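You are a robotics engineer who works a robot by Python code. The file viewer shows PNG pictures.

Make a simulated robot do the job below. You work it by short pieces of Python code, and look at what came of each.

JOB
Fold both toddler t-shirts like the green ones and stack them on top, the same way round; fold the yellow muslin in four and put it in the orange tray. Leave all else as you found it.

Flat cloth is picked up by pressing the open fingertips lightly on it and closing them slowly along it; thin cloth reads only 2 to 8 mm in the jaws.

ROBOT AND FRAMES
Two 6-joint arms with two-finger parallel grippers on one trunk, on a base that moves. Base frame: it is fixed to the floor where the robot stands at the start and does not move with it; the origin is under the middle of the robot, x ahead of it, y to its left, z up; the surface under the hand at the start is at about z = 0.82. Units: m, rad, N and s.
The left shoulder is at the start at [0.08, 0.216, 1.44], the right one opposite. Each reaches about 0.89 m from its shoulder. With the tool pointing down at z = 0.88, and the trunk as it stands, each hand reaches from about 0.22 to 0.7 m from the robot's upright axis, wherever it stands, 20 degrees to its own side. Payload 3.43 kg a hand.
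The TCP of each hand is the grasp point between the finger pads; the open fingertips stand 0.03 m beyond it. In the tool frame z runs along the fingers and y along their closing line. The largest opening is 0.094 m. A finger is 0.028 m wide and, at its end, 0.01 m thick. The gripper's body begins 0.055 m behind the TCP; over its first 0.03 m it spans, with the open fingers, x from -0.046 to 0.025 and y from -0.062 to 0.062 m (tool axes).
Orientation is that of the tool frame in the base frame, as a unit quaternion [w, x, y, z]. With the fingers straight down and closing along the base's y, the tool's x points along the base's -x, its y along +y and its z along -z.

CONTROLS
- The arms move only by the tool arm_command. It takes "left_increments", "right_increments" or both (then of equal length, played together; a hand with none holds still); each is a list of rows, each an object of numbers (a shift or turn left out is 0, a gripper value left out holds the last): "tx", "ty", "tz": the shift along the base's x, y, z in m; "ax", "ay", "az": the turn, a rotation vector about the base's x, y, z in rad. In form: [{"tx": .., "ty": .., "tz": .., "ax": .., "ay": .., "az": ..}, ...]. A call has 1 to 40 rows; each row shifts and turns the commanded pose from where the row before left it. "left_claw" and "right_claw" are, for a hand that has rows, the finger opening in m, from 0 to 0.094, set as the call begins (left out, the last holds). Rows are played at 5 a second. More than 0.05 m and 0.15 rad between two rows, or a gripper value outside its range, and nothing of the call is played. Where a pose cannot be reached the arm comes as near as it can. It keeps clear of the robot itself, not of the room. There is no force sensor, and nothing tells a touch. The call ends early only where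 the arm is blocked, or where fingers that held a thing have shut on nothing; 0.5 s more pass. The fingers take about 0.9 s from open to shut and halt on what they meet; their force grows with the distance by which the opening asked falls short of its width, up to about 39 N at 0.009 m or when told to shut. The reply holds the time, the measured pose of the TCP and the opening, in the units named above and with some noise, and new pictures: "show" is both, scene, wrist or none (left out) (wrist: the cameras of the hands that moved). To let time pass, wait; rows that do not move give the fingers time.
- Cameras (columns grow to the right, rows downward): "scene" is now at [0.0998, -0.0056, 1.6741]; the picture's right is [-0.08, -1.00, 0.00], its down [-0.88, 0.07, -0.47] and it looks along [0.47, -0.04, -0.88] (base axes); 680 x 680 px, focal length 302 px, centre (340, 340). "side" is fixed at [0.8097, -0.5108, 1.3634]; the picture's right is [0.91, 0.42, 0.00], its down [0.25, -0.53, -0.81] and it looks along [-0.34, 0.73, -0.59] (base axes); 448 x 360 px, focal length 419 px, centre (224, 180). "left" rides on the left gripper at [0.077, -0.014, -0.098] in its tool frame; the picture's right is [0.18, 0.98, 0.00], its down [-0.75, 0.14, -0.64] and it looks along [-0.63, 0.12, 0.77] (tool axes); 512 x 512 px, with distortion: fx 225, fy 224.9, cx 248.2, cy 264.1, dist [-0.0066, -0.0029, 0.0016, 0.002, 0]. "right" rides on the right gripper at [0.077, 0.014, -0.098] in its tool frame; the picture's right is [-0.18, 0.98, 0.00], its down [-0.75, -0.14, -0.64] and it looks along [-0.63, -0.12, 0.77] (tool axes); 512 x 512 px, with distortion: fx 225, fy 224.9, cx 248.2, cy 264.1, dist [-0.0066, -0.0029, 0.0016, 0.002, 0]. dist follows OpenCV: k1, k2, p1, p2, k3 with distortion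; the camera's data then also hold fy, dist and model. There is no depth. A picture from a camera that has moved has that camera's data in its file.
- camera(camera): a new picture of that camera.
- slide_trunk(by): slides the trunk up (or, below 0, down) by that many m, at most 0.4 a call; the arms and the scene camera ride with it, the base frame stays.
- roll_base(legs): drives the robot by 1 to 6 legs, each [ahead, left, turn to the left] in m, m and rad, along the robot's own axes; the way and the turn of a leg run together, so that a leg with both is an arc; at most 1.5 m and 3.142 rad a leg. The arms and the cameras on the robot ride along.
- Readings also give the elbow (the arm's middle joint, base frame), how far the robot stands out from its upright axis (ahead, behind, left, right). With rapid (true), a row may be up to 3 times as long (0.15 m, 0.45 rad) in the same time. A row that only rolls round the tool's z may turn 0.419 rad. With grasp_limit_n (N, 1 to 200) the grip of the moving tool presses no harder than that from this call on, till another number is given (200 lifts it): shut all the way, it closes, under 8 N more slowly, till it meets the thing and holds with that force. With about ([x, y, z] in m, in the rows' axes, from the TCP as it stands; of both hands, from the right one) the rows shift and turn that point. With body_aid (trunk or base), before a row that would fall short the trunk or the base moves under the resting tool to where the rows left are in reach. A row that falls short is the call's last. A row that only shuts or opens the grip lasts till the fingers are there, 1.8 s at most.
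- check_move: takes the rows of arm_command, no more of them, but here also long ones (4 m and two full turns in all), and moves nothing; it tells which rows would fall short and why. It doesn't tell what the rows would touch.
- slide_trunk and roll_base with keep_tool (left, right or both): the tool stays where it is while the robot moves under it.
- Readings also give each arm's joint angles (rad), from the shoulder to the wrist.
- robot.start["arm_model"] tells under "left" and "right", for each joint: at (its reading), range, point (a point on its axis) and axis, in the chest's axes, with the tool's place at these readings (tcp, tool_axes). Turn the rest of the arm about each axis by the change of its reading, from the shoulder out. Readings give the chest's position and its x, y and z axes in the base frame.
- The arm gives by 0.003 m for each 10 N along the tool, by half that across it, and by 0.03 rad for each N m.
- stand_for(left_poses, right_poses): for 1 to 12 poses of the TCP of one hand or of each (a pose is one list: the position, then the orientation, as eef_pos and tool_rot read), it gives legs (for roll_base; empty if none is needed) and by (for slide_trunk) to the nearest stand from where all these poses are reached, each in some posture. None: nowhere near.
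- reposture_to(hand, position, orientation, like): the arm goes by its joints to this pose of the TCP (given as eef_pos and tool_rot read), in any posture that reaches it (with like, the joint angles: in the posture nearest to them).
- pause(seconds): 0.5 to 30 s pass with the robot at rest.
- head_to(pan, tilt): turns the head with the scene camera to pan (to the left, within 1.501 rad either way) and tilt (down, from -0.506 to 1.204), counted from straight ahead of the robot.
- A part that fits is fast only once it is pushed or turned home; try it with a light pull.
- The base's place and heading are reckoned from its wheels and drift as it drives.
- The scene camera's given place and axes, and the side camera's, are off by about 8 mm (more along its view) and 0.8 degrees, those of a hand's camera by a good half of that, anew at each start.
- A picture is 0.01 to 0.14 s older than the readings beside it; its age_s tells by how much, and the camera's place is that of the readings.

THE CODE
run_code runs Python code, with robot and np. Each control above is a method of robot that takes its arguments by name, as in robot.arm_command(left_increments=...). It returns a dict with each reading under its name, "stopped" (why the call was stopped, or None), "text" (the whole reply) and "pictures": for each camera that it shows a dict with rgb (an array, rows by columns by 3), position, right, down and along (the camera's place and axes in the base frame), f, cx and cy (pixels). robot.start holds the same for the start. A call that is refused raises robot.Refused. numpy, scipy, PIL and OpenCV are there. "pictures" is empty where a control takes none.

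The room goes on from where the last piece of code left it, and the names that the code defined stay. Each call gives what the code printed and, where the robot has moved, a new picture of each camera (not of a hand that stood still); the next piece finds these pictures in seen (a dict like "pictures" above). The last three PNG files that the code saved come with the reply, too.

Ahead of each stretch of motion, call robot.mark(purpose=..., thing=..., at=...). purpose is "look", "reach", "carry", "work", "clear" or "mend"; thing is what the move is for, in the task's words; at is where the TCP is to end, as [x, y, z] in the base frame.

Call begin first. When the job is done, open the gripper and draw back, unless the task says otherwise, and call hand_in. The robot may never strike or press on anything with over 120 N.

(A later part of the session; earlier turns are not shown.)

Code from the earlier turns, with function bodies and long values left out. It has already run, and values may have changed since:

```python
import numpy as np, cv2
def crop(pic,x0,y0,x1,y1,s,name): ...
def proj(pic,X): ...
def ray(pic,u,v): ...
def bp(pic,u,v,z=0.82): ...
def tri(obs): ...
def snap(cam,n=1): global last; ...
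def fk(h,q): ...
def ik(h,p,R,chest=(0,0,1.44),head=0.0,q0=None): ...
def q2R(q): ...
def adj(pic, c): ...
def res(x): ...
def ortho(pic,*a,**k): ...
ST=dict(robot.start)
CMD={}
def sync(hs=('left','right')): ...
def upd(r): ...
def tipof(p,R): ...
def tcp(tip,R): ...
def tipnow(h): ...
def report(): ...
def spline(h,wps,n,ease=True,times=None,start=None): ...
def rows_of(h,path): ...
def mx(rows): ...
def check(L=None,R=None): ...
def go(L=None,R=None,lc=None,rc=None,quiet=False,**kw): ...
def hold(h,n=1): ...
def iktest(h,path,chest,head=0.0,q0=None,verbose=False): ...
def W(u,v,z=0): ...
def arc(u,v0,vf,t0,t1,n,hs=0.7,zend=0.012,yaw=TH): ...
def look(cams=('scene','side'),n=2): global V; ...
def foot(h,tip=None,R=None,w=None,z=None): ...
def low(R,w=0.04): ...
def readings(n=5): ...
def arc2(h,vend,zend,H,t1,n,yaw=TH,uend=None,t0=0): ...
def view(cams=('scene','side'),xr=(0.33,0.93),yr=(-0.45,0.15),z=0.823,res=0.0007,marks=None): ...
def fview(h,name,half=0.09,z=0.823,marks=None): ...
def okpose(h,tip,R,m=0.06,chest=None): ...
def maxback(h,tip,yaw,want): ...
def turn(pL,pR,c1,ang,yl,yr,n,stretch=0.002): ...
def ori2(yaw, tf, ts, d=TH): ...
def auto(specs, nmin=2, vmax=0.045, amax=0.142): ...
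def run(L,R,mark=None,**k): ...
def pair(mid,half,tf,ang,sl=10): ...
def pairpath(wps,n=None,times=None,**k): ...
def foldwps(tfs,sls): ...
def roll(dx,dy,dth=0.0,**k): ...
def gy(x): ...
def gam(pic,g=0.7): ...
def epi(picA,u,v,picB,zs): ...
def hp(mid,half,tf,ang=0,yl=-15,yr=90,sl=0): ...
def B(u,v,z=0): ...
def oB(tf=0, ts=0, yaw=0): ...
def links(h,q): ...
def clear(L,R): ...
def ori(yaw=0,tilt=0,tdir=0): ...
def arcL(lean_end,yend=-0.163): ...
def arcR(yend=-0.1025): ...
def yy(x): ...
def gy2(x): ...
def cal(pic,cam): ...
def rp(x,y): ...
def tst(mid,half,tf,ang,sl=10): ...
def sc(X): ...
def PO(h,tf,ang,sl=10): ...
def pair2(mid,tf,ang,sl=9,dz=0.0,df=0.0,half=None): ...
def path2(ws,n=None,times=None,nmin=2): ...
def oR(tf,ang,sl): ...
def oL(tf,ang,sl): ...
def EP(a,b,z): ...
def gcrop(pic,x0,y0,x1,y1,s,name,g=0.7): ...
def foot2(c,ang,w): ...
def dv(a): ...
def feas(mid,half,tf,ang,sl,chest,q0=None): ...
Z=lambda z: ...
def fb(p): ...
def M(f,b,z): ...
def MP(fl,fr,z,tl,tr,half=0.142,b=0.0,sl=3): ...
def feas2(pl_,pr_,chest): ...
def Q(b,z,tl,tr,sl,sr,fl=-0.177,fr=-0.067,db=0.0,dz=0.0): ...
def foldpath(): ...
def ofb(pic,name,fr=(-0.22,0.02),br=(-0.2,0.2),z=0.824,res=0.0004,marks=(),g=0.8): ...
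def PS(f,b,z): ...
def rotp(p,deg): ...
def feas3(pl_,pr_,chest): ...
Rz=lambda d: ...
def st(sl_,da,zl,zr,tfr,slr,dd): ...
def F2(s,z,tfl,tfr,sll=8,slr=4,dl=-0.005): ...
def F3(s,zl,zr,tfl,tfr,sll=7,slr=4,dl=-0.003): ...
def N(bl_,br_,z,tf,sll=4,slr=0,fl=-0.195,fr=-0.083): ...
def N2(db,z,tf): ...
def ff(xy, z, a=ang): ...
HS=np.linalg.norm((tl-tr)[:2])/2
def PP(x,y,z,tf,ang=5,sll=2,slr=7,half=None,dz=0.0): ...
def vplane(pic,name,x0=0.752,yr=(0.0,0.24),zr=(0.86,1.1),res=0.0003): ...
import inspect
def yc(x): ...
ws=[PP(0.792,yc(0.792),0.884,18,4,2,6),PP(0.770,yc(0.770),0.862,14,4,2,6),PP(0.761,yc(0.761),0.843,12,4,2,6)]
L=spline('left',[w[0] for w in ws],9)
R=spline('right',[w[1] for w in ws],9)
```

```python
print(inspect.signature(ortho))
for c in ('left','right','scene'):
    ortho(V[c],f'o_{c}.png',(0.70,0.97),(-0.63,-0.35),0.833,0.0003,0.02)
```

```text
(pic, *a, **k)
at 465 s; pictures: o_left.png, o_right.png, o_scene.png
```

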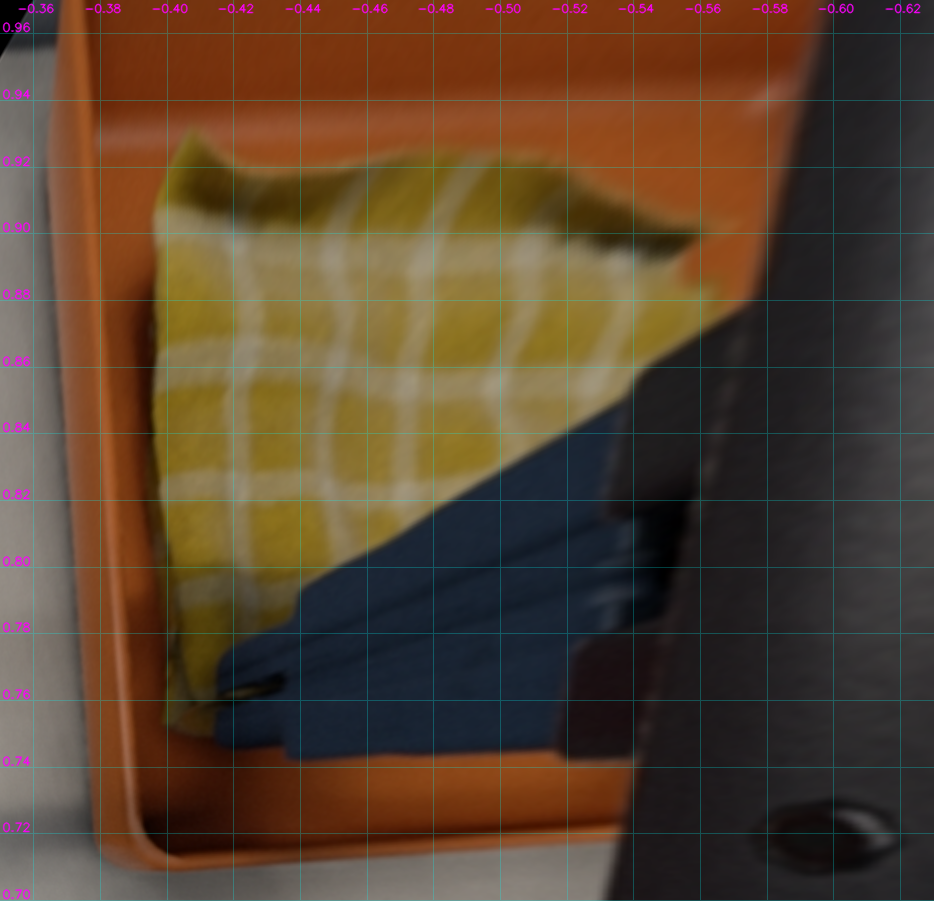

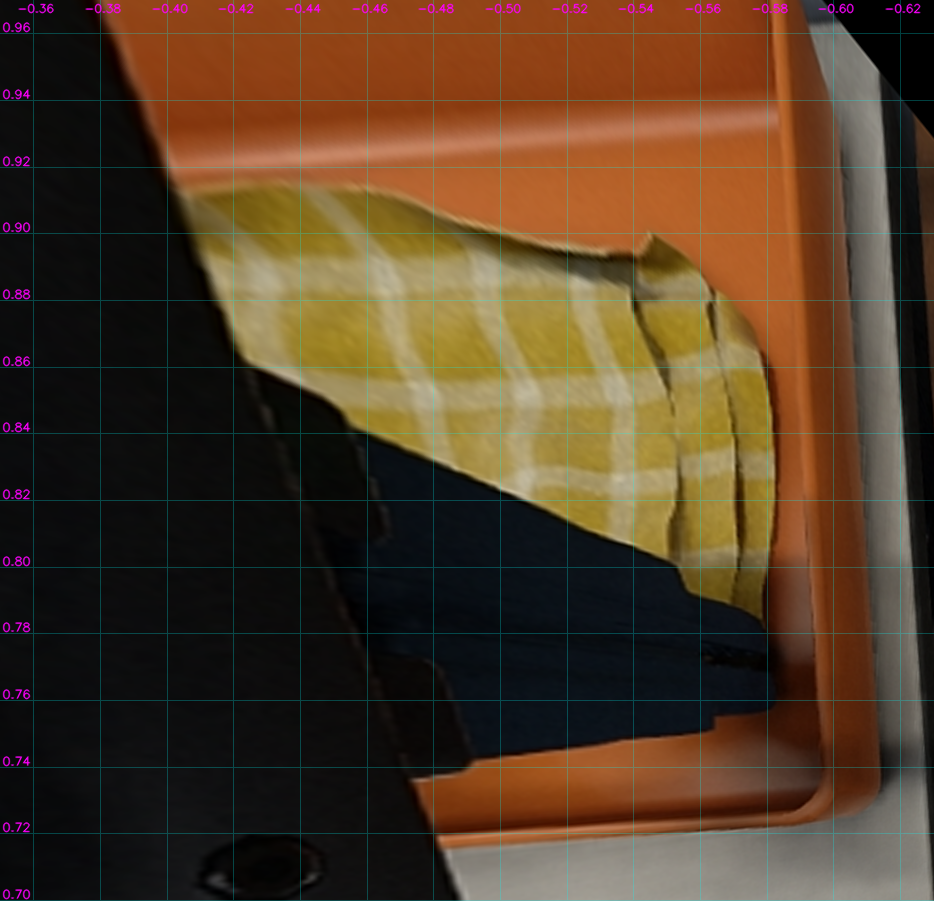

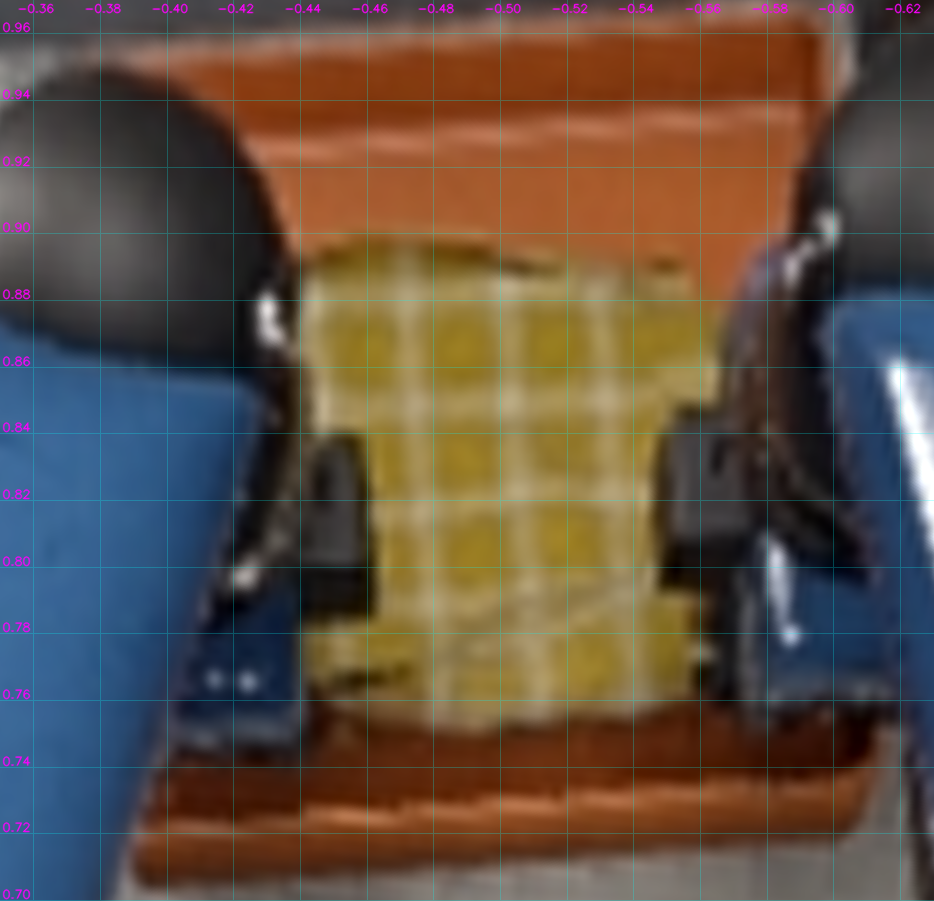

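```python
ws=[PP(0.759,yc(0.759),0.838,10,4,2,6)]
L=spline('left',[w[0] for w in ws],3); R=spline('right',[w[1] for w in ws],3)
L+= [L[-1]]; R+=[R[-1]]
r=run(L,R,('clear','yellow muslin'),lc=0.018,rc=0.018)
ws=[PP(0.755,yc(0.755),0.846,8,4,2,6),PP(0.749,yc(0.749),0.858,8,4,2,6),PP(0.748,yc(0.748),0.885,10,4,2,6),PP(0.752,yc(0.752),0.93,14,4,2,6,half=HS+0.012)]
L=spline('left',[w[0] for w in ws],9); R=spline('right',[w[1] for w in ws],9)
r=run(L,R,('clear','yellow muslin'))
look(['scene','left','right'],2)
gcrop(V['scene'],260,230,400,370,6,'sc.png',0.8)
gcrop(V['left'],100,80,440,420,3,'l.png',0.8)
gcrop(V['right'],70,60,410,400,3,'r.png',0.7)
```

```text
{'left_increments': (np.float64(0.002), np.float64(0.014)), 'right_increments': (np.float64(0.002), np.float64(0.014))}
every row is in reach
left tip [ 0.7538 -0.4237  0.8389] err mm [-0.1  0.9  0.9] rot err 0.006 w 0.0175 q [-0.293, 0.443, 0.0, 1.063, -0.028, -1.325, -1.222]
right tip [ 0.764  -0.5736  0.8386] err mm [-0.3  1.1  0.6] rot err 0.005 w 0.0175 q [-0.206, 0.445, 0.0, 1.054, 0.084, -1.309, -1.452]
t 466.7 stopped None chest [0.1507, -0.4942, 1.4395] base [0.1491, -0.4975, 0.01]
{'left_increments': (np.float64(0.014), np.float64(0.022)), 'right_increments': (np.float64(0.014), np.float64(0.022))}
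every row is in reach
left tip [ 0.7464 -0.4119  0.9306] err mm [0.5 1.2 0.6] rot err 0.004 w 0.0175 q [-0.283, 0.36, 0.0, 1.47, -0.045, -1.587, -1.237]
right tip [ 0.7579 -0.5862  0.9303] err mm [-0.2  1.   0.4] rot err 0.003 w 0.0175 q [-0.188, 0.363, 0.0, 1.459, 0.073, -1.569, -1.449]
t 468.9 stopped None chest [0.1507, -0.4941, 1.4395] base [0.1491, -0.4975, 0.01]
at 469 s; pictures: scene, right, left, side, sc.png, l.png, r.png
```

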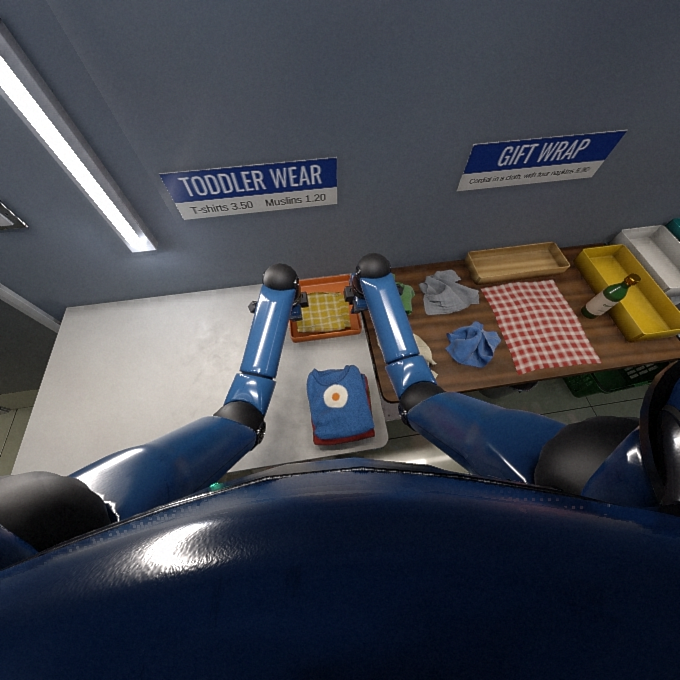

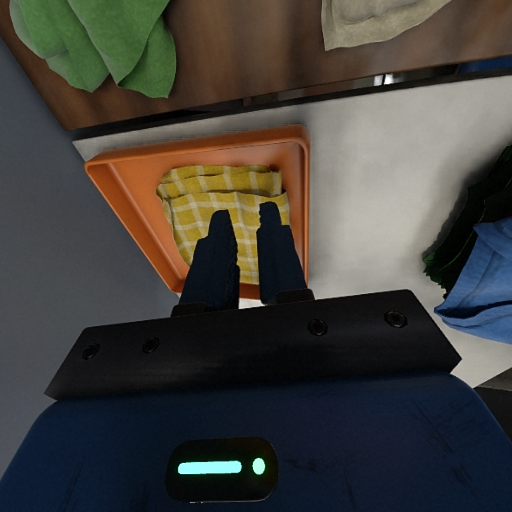

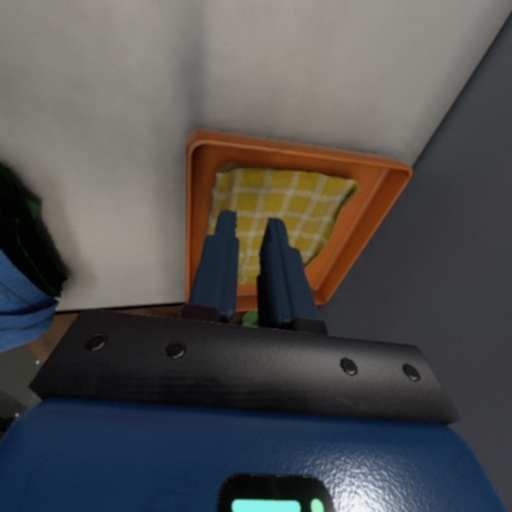

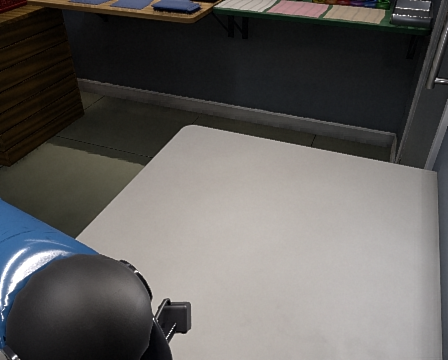

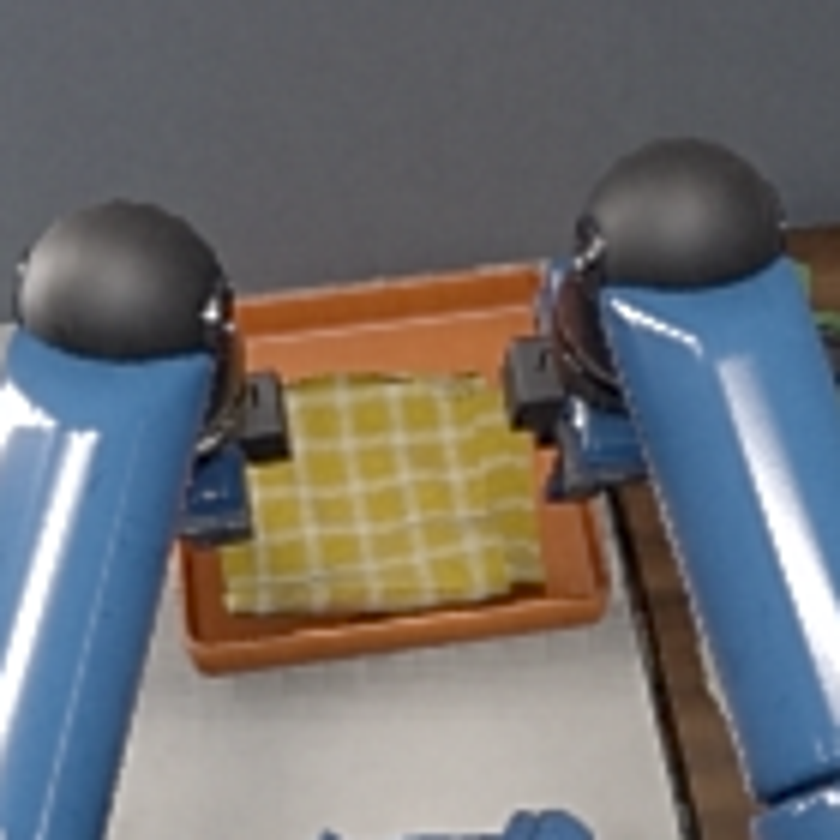

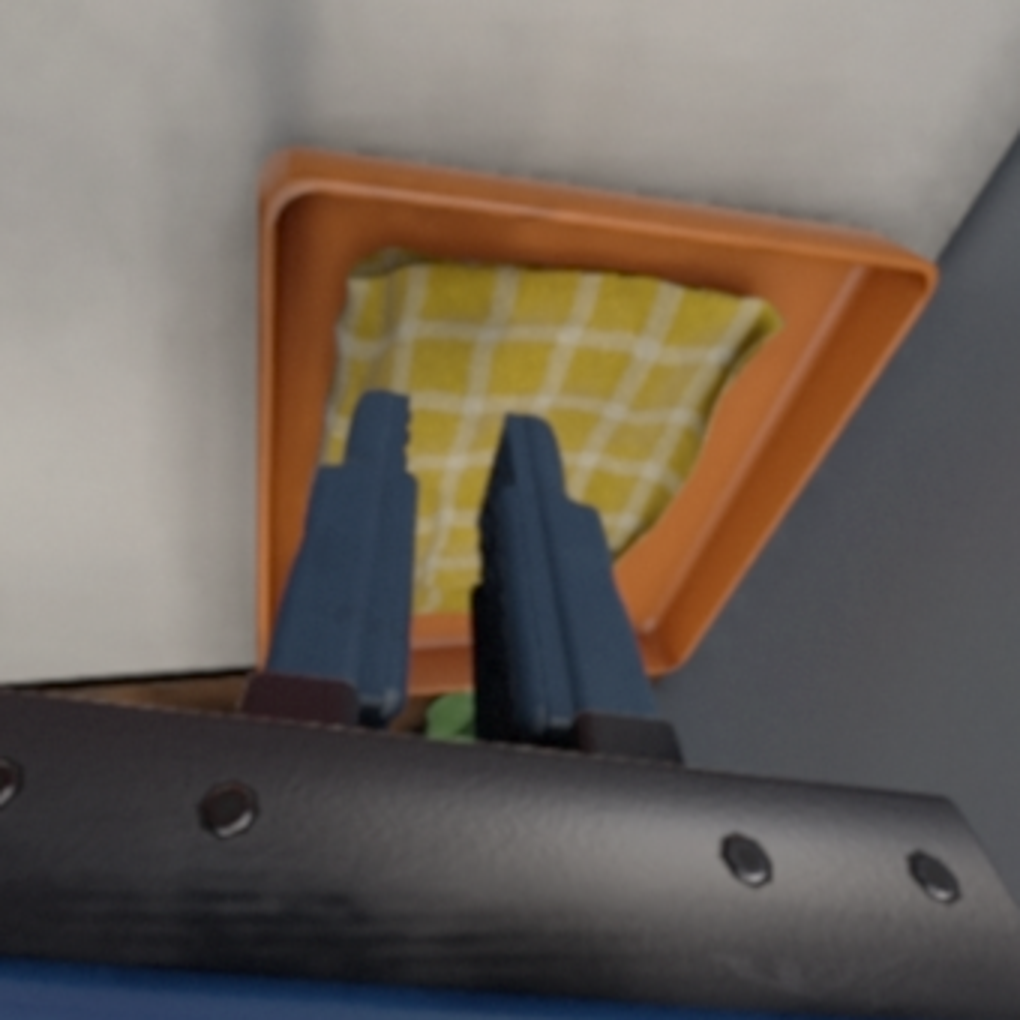

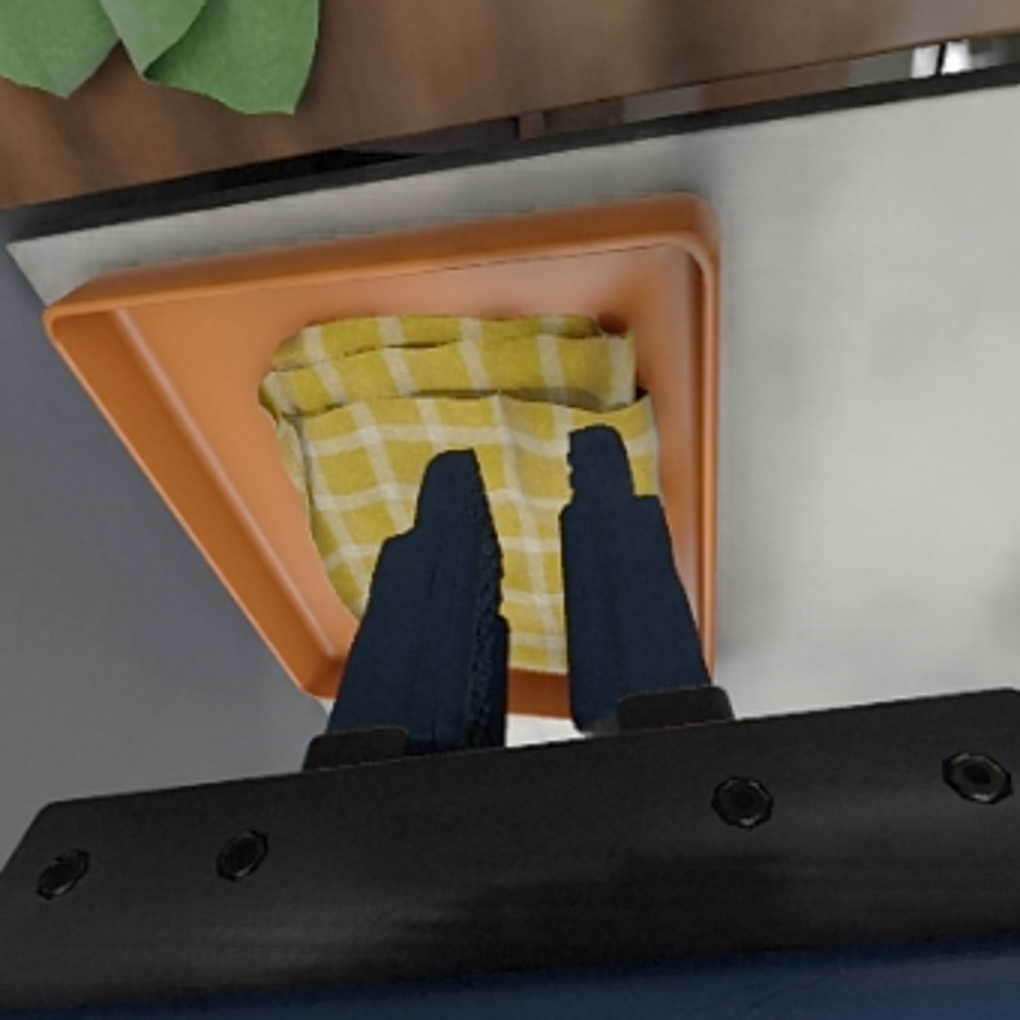

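```python
look(['scene','left','right'],4)
for c in ('left','right','scene'):
    ortho(V[c],f'o_{c}.png',(0.70,0.97),(-0.63,-0.35),0.836,0.0003,0.02)
```

```text
at 469 s; pictures: o_left.png, o_right.png, o_scene.png
```

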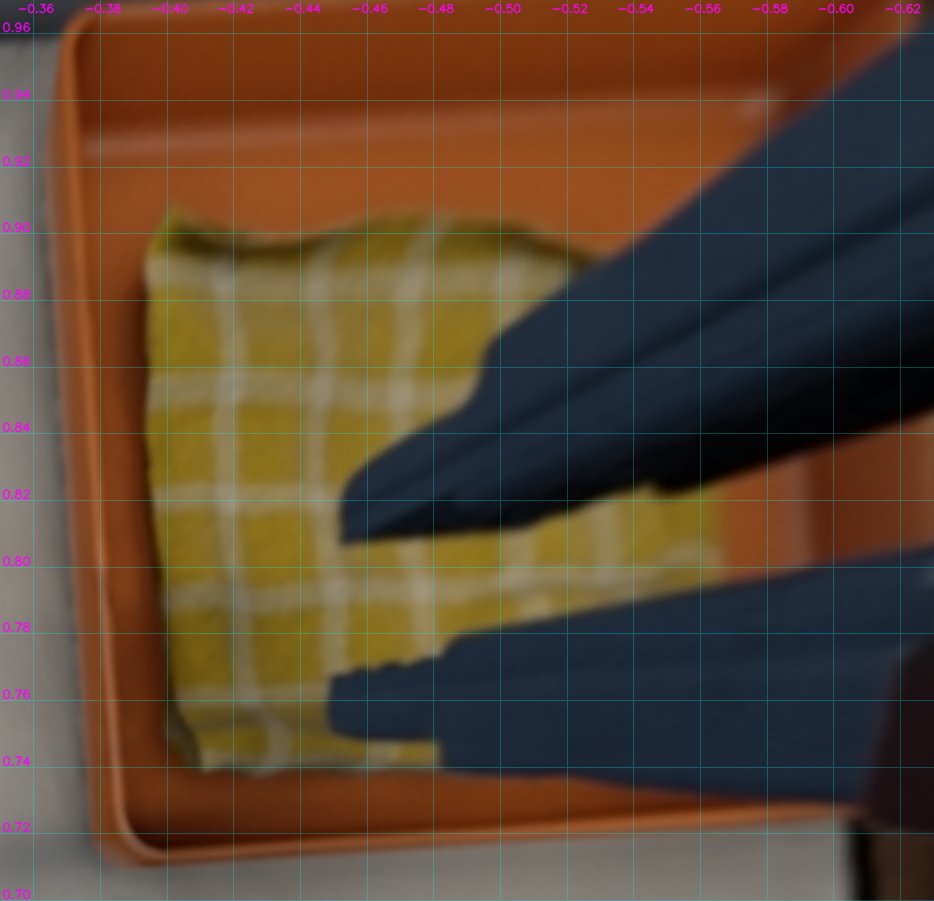

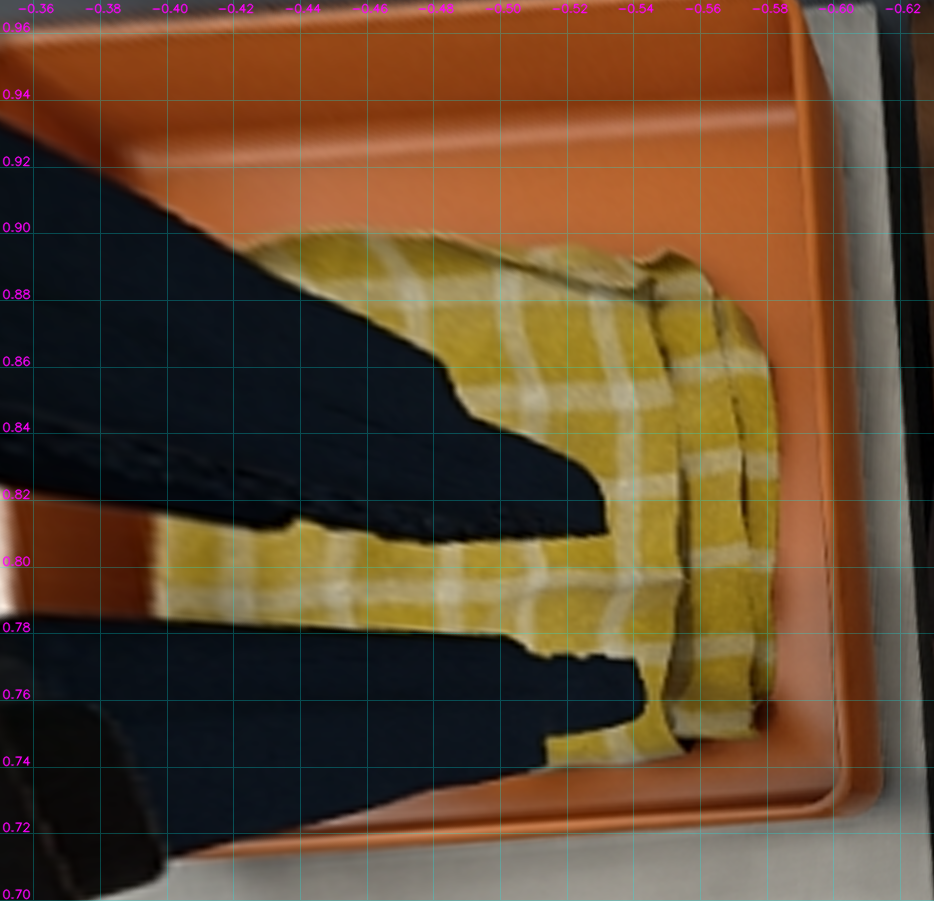

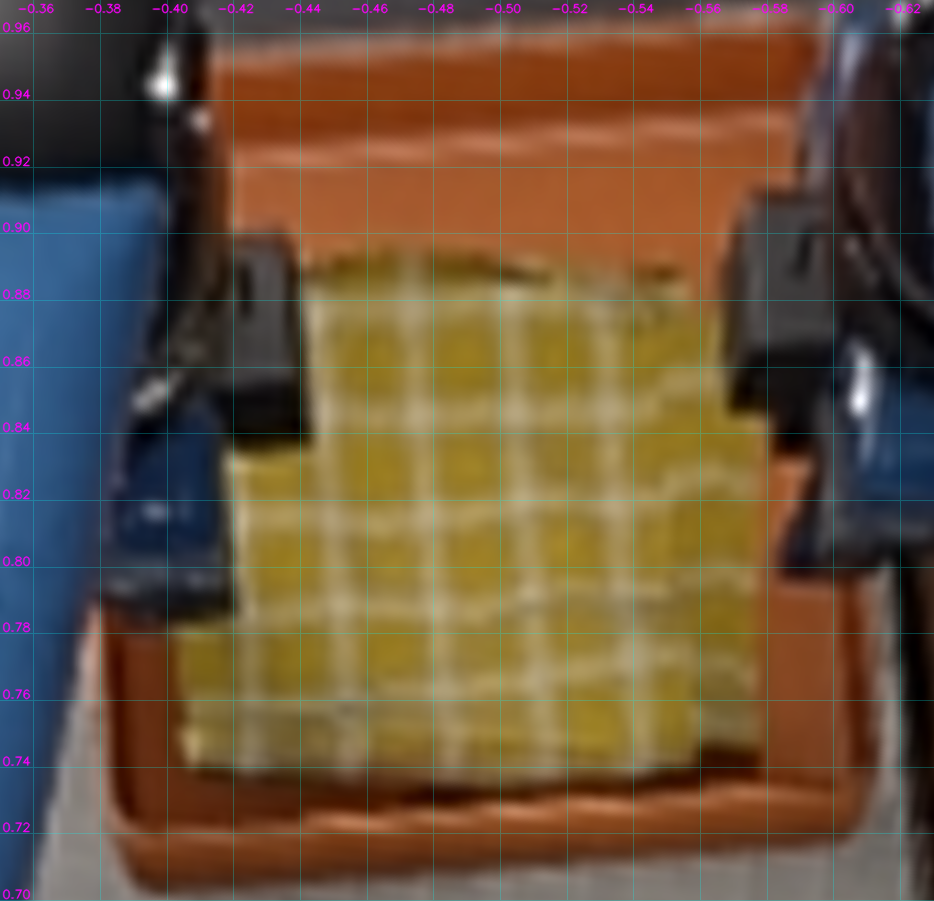

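```python
gcrop(V['left'],290,160,380,280,8,'l.png',0.7)
gcrop(V['right'],145,155,235,275,8,'r.png',0.7)
ch=np.array(ST['chest position'])
for dz in (0,-0.05,-0.1,-0.15,-0.2):
    for tf in (10,15,20,25,30):
        w=PP(0.903,-0.467,0.835,tf,0,2,4,half=0.052)
        print(dz,tf,feas3(w[0],w[1],ch+Z(dz)))
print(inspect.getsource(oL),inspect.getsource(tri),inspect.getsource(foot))
```

```text
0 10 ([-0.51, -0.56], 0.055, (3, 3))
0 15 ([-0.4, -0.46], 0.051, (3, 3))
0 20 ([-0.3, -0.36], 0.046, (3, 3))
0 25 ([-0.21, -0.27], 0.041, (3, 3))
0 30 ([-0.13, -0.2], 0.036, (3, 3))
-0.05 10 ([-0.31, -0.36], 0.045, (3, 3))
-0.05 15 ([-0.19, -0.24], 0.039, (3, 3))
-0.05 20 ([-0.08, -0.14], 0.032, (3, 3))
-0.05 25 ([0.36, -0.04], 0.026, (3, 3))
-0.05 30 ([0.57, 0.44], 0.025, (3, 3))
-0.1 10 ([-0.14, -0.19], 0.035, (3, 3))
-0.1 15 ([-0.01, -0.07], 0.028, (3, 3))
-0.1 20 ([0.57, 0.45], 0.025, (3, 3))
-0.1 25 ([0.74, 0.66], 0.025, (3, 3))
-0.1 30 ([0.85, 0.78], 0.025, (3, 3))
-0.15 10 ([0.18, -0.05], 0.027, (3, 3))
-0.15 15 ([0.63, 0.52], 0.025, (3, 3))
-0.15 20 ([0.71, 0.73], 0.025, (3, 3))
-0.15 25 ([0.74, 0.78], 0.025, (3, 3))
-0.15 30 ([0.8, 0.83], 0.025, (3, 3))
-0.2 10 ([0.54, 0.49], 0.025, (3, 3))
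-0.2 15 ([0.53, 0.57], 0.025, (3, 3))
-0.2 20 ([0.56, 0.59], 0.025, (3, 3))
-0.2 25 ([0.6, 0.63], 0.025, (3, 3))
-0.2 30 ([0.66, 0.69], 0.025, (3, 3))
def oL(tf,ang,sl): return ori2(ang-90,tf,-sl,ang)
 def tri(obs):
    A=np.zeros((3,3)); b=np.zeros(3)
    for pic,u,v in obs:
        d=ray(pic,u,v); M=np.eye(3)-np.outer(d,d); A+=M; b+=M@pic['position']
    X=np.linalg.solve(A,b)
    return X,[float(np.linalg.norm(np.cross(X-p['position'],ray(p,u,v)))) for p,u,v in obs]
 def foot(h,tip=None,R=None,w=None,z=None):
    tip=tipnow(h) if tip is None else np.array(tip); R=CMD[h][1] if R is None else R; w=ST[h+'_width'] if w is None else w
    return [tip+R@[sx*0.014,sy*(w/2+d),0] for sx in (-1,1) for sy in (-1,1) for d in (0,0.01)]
at 469 s; pictures: l.png, r.png
```

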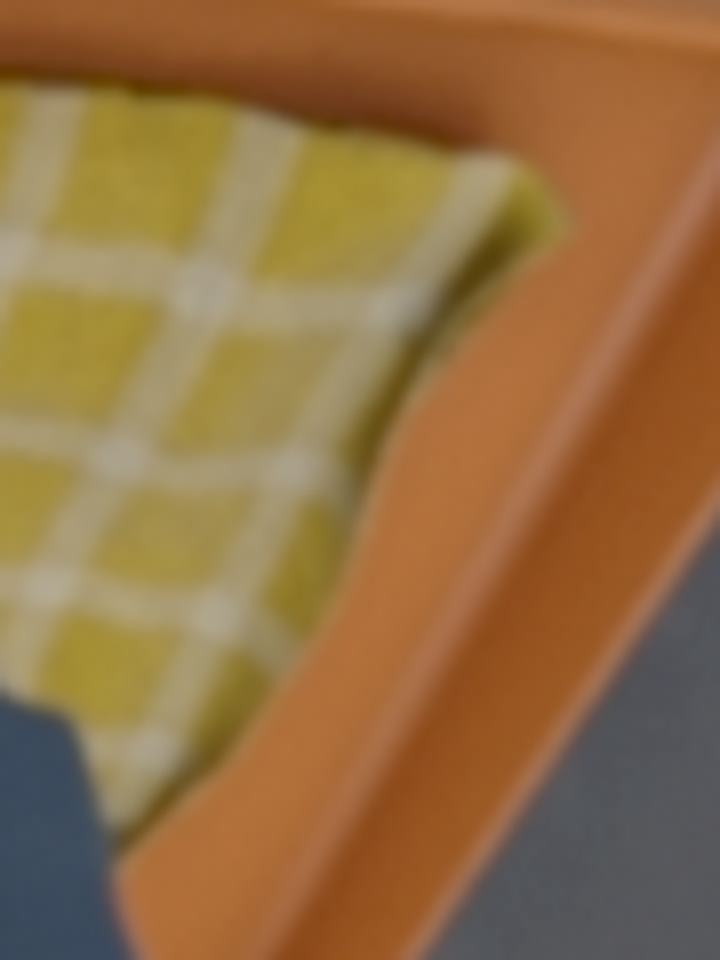

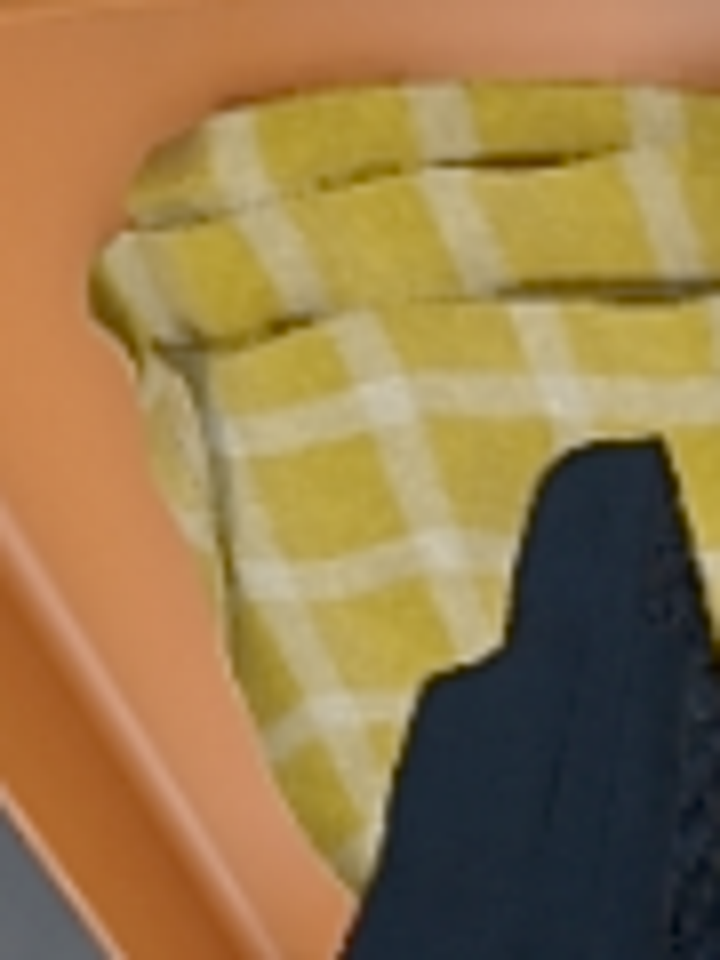

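```python
ch=np.array(ST['chest position'])+Z(-0.13)
tests={'now':((tipnow('left'),CMD['left'][1]),(tipnow('right'),CMD['right'][1])),
 'start':PP(0.865,-0.472,0.845,19,0,2,4,half=0.053),'end':PP(0.905,-0.472,0.833,19,0,2,4,half=0.053)}
for k,w in tests.items():
    print(k,feas3(w[0],w[1],ch))
    for h,p in zip(('left','right'),w):
        q,e=ik(h,tcp(*p),p[1],ch,0.009,np.array(ST[h+'_joint angles']))
        lk=links(h,q)
        print('  ',h,round(e,4),[ (np.round(np.array(b)+ (Z(-0.13) if b[2]>0.5 else 0),3).tolist(),r) for a,b,r in lk[:3]])
print({k:ST[k] for k in ST if 'elbow' in k or 'stand' in k or 'out' in k})
```

```text
now ([0.06, 0.08], 0.103, (3, 3))
   left 0.0 [([0.421, -0.335, 1.004], 0.06), ([0.521, -0.364, 1.033], 0.05), ([0.689, -0.414, 1.158], 0.045)]
   right 0.0 [([0.426, -0.673, 1.005], 0.06), ([0.529, -0.653, 1.033], 0.05), ([0.702, -0.621, 1.157], 0.045)]
start ([0.6, 0.63], 0.027, (3, 3))
   left 0.0 [([0.479, -0.34, 1.051], 0.06), ([0.583, -0.365, 1.031], 0.05), ([0.789, -0.417, 1.067], 0.045)]
   right 0.0 [([0.481, -0.637, 1.056], 0.06), ([0.583, -0.607, 1.035], 0.05), ([0.788, -0.547, 1.067], 0.045)]
end ([0.65, 0.59], 0.027, (3, 3))
   left 0.0 [([0.521, -0.346, 1.1], 0.06), ([0.619, -0.368, 1.061], 0.05), ([0.829, -0.417, 1.055], 0.045)]
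   right 0.0 [([0.524, -0.63, 1.11], 0.06), ([0.62, -0.604, 1.067], 0.05), ([0.828, -0.548, 1.055], 0.045)]
{'left_elbow': [0.384, -0.322, 1.113], 'right_elbow': [0.393, -0.677, 1.114], 'stands out': [0.64, 0.38, 0.37, 0.37], "left joints allow a turn about the tool's z of": [1.745, -4.189], "right joints allow a turn about the tool's z of": [4.363, -1.571]}
at 469 s; pictures: none, as the robot has not moved
```

```python
ws=[PP(0.79,-0.486,0.92,18,2,2,5,half=0.068),PP(0.825,-0.474,0.893,22,1,2,4,half=0.055)]
L=spline('left',[w[0] for w in ws],7); R=spline('right',[w[1] for w in ws],7)
print(clear(L,R))
r=run(L,R,('reach','yellow muslin'),lc=0.0,rc=0.0)
r=robot.slide_trunk(by=-0.12,keep_tool='both')
print(r['stopped']); print(r['text'][:900])
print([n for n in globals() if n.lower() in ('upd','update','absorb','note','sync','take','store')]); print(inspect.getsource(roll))
```

```text
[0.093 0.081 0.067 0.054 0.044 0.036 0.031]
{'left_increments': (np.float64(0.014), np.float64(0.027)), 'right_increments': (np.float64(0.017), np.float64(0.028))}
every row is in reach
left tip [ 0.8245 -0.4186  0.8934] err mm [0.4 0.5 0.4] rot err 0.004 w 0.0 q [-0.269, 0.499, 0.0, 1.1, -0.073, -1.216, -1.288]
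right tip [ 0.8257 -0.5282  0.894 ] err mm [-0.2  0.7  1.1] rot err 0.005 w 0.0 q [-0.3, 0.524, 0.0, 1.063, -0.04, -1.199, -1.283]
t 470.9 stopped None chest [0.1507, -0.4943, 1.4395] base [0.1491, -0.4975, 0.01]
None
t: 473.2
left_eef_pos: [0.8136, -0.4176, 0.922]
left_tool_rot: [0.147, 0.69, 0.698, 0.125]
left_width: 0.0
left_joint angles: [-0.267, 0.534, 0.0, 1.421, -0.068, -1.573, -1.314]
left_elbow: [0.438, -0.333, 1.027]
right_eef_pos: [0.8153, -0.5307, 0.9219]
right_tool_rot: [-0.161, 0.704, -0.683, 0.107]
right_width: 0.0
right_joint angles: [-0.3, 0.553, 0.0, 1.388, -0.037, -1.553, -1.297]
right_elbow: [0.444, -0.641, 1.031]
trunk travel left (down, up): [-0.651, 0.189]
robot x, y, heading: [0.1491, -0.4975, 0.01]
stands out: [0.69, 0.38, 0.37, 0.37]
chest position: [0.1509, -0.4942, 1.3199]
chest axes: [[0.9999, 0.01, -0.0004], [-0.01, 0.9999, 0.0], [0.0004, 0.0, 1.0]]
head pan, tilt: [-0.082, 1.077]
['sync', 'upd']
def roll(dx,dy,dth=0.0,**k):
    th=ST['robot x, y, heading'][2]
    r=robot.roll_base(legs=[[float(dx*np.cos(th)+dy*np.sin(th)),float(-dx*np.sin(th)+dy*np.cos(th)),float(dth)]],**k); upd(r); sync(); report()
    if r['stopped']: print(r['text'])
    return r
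at 473 s; pictures: scene, right, left, side
```

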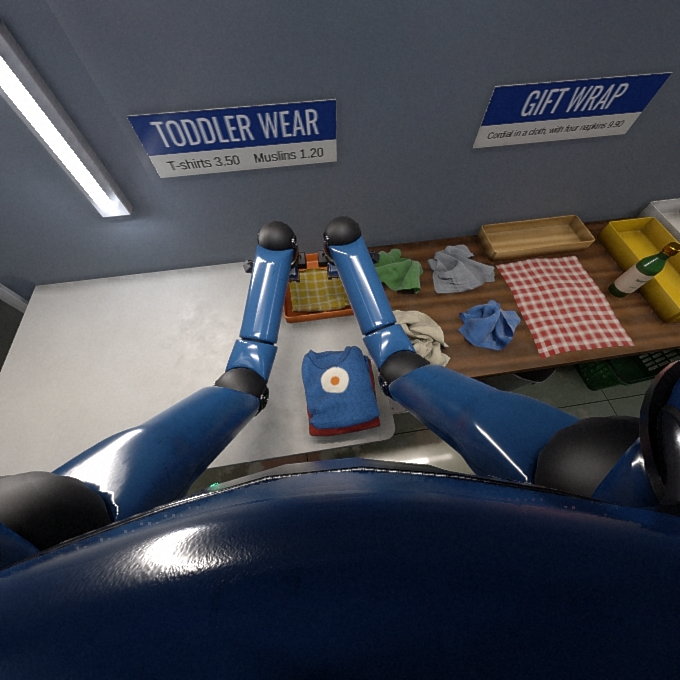

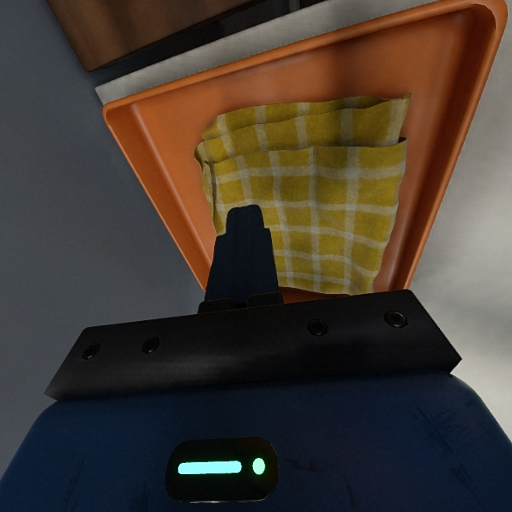

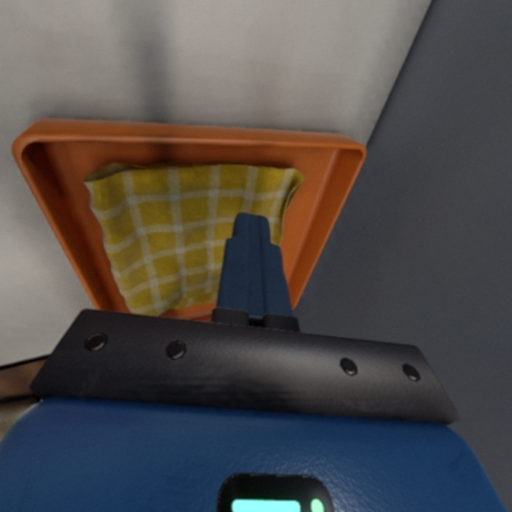

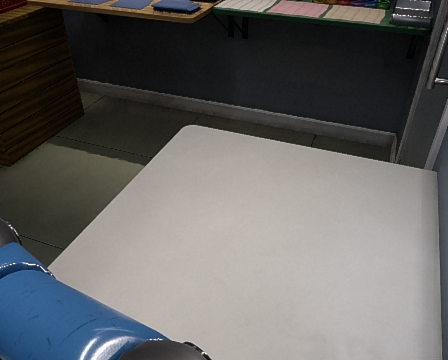

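```python
upd(r); sync(); report()
Vold=dict(V)
look(['left','right'],4)
for c in ('left','right'):
    ortho(V[c],f'o_{c}.png',(0.72,0.94),(-0.61,-0.37),0.836,0.00025,0.02)
```

```text
left tip [ 0.8249 -0.4185  0.8942] err mm [0. 0. 0.] rot err 0.0 w 0.0 q [-0.267, 0.534, 0.0, 1.421, -0.068, -1.573, -1.314]
right tip [ 0.8264 -0.5283  0.8941] err mm [0. 0. 0.] rot err 0.0 w 0.0 q [-0.3, 0.553, 0.0, 1.388, -0.037, -1.553, -1.297]
t 473.2 stopped None chest [0.1509, -0.4942, 1.3199] base [0.1491, -0.4975, 0.01]
at 473 s; pictures: o_left.png, o_right.png
```

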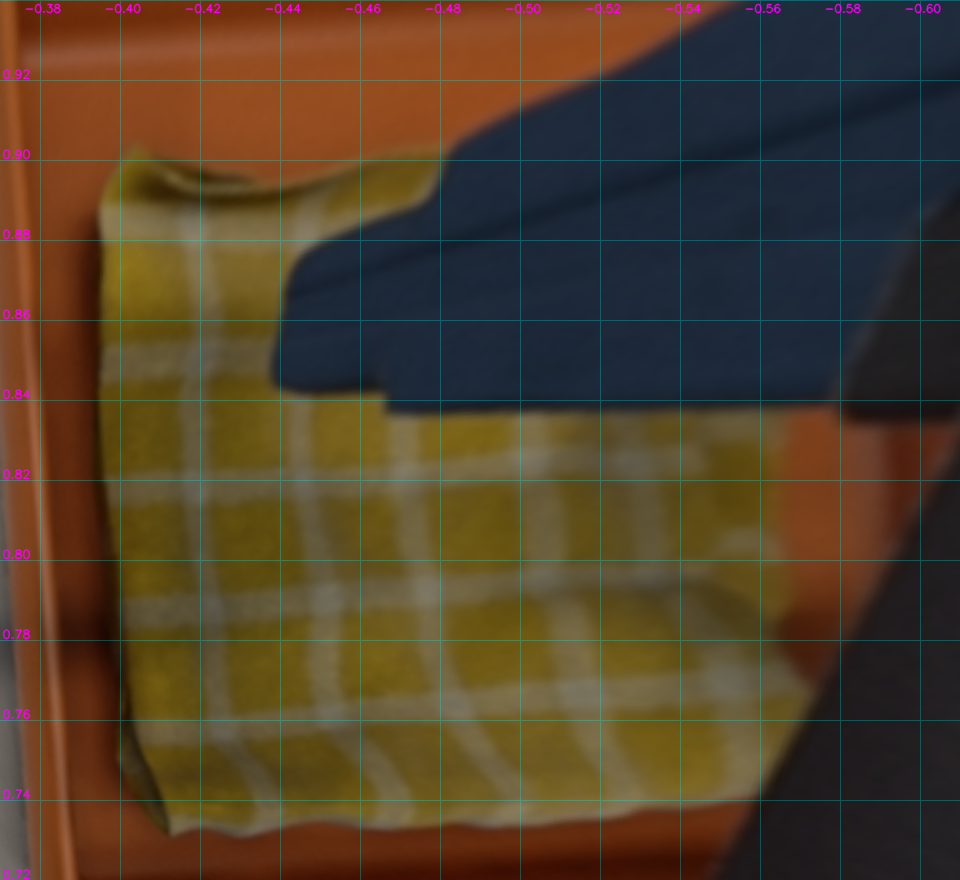

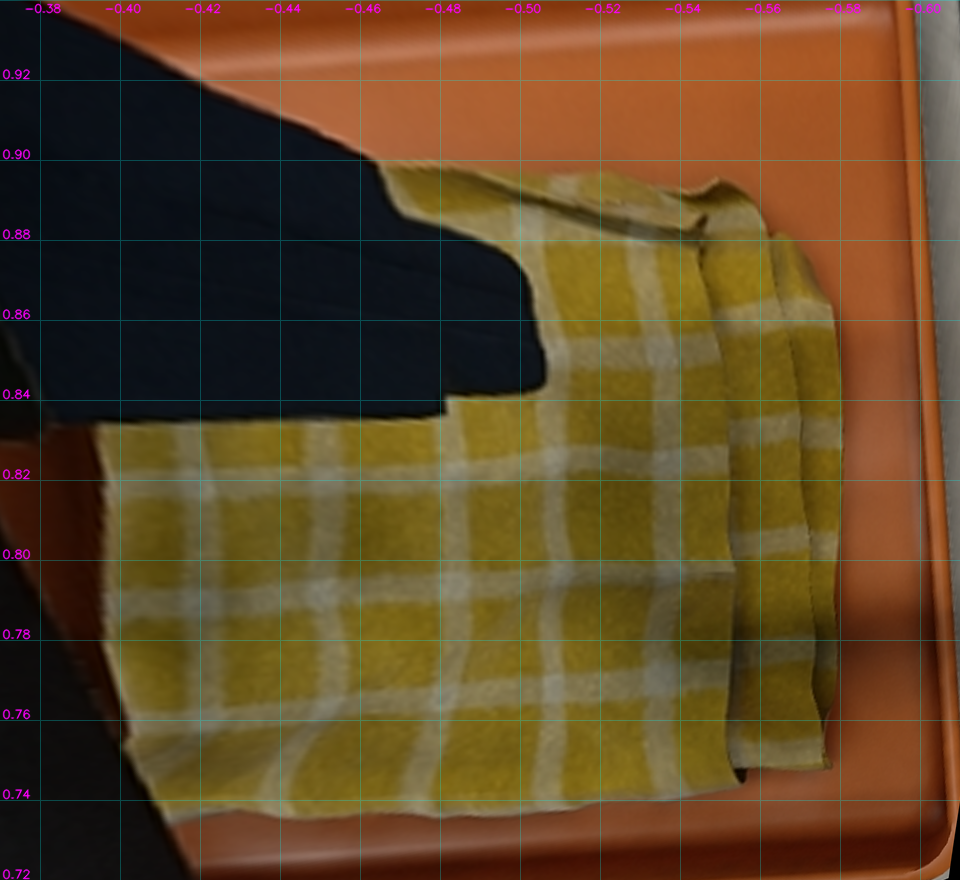

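```python
def SP(x,z,tf): return PP(x,-0.474,z,tf,0,2,3,half=0.054,dz=0.0005)
ws=[SP(0.845,0.858,16),SP(0.855,0.839,13),SP(0.866,0.8355,13),SP(0.889,0.8355,17),SP(0.902,0.8335,19)]
L=spline('left',[w[0] for w in ws],13,times=[3,5,6.5,10,13]); R=spline('right',[w[1] for w in ws],13,times=[3,5,6.5,10,13])
print(clear(L,R))
r=run(L,R,('work','yellow muslin'))
look(['left','right'],3)
gcrop(V['left'],130,110,370,350,4,'l.png',0.7)
gcrop(V['right'],130,100,370,340,4,'r.png',0.7)
```

```text
[0.03  0.028 0.026 0.024 0.024 0.024 0.024 0.024 0.024 0.024 0.024 0.024
 0.024]
{'left_increments': (np.float64(0.013), np.float64(0.035)), 'right_increments': (np.float64(0.013), np.float64(0.034))}
every row is in reach
left tip [ 0.9013 -0.4198  0.8331] err mm [-0.6  0.4 -0.8] rot err 0.005 w 0.0 q [-0.229, 0.848, 0.0, 0.674, -0.033, -1.192, -1.351]
right tip [ 0.9017 -0.528   0.832 ] err mm [-0.3  0.2 -1. ] rot err 0.007 w 0.0 q [-0.271, 0.88, 0.0, 0.607, -0.051, -1.154, -1.288]
t 476.5 stopped None chest [0.1507, -0.4943, 1.32] base [0.1491, -0.4975, 0.01]
at 476 s; pictures: scene, right, left, side, l.png, r.png
```

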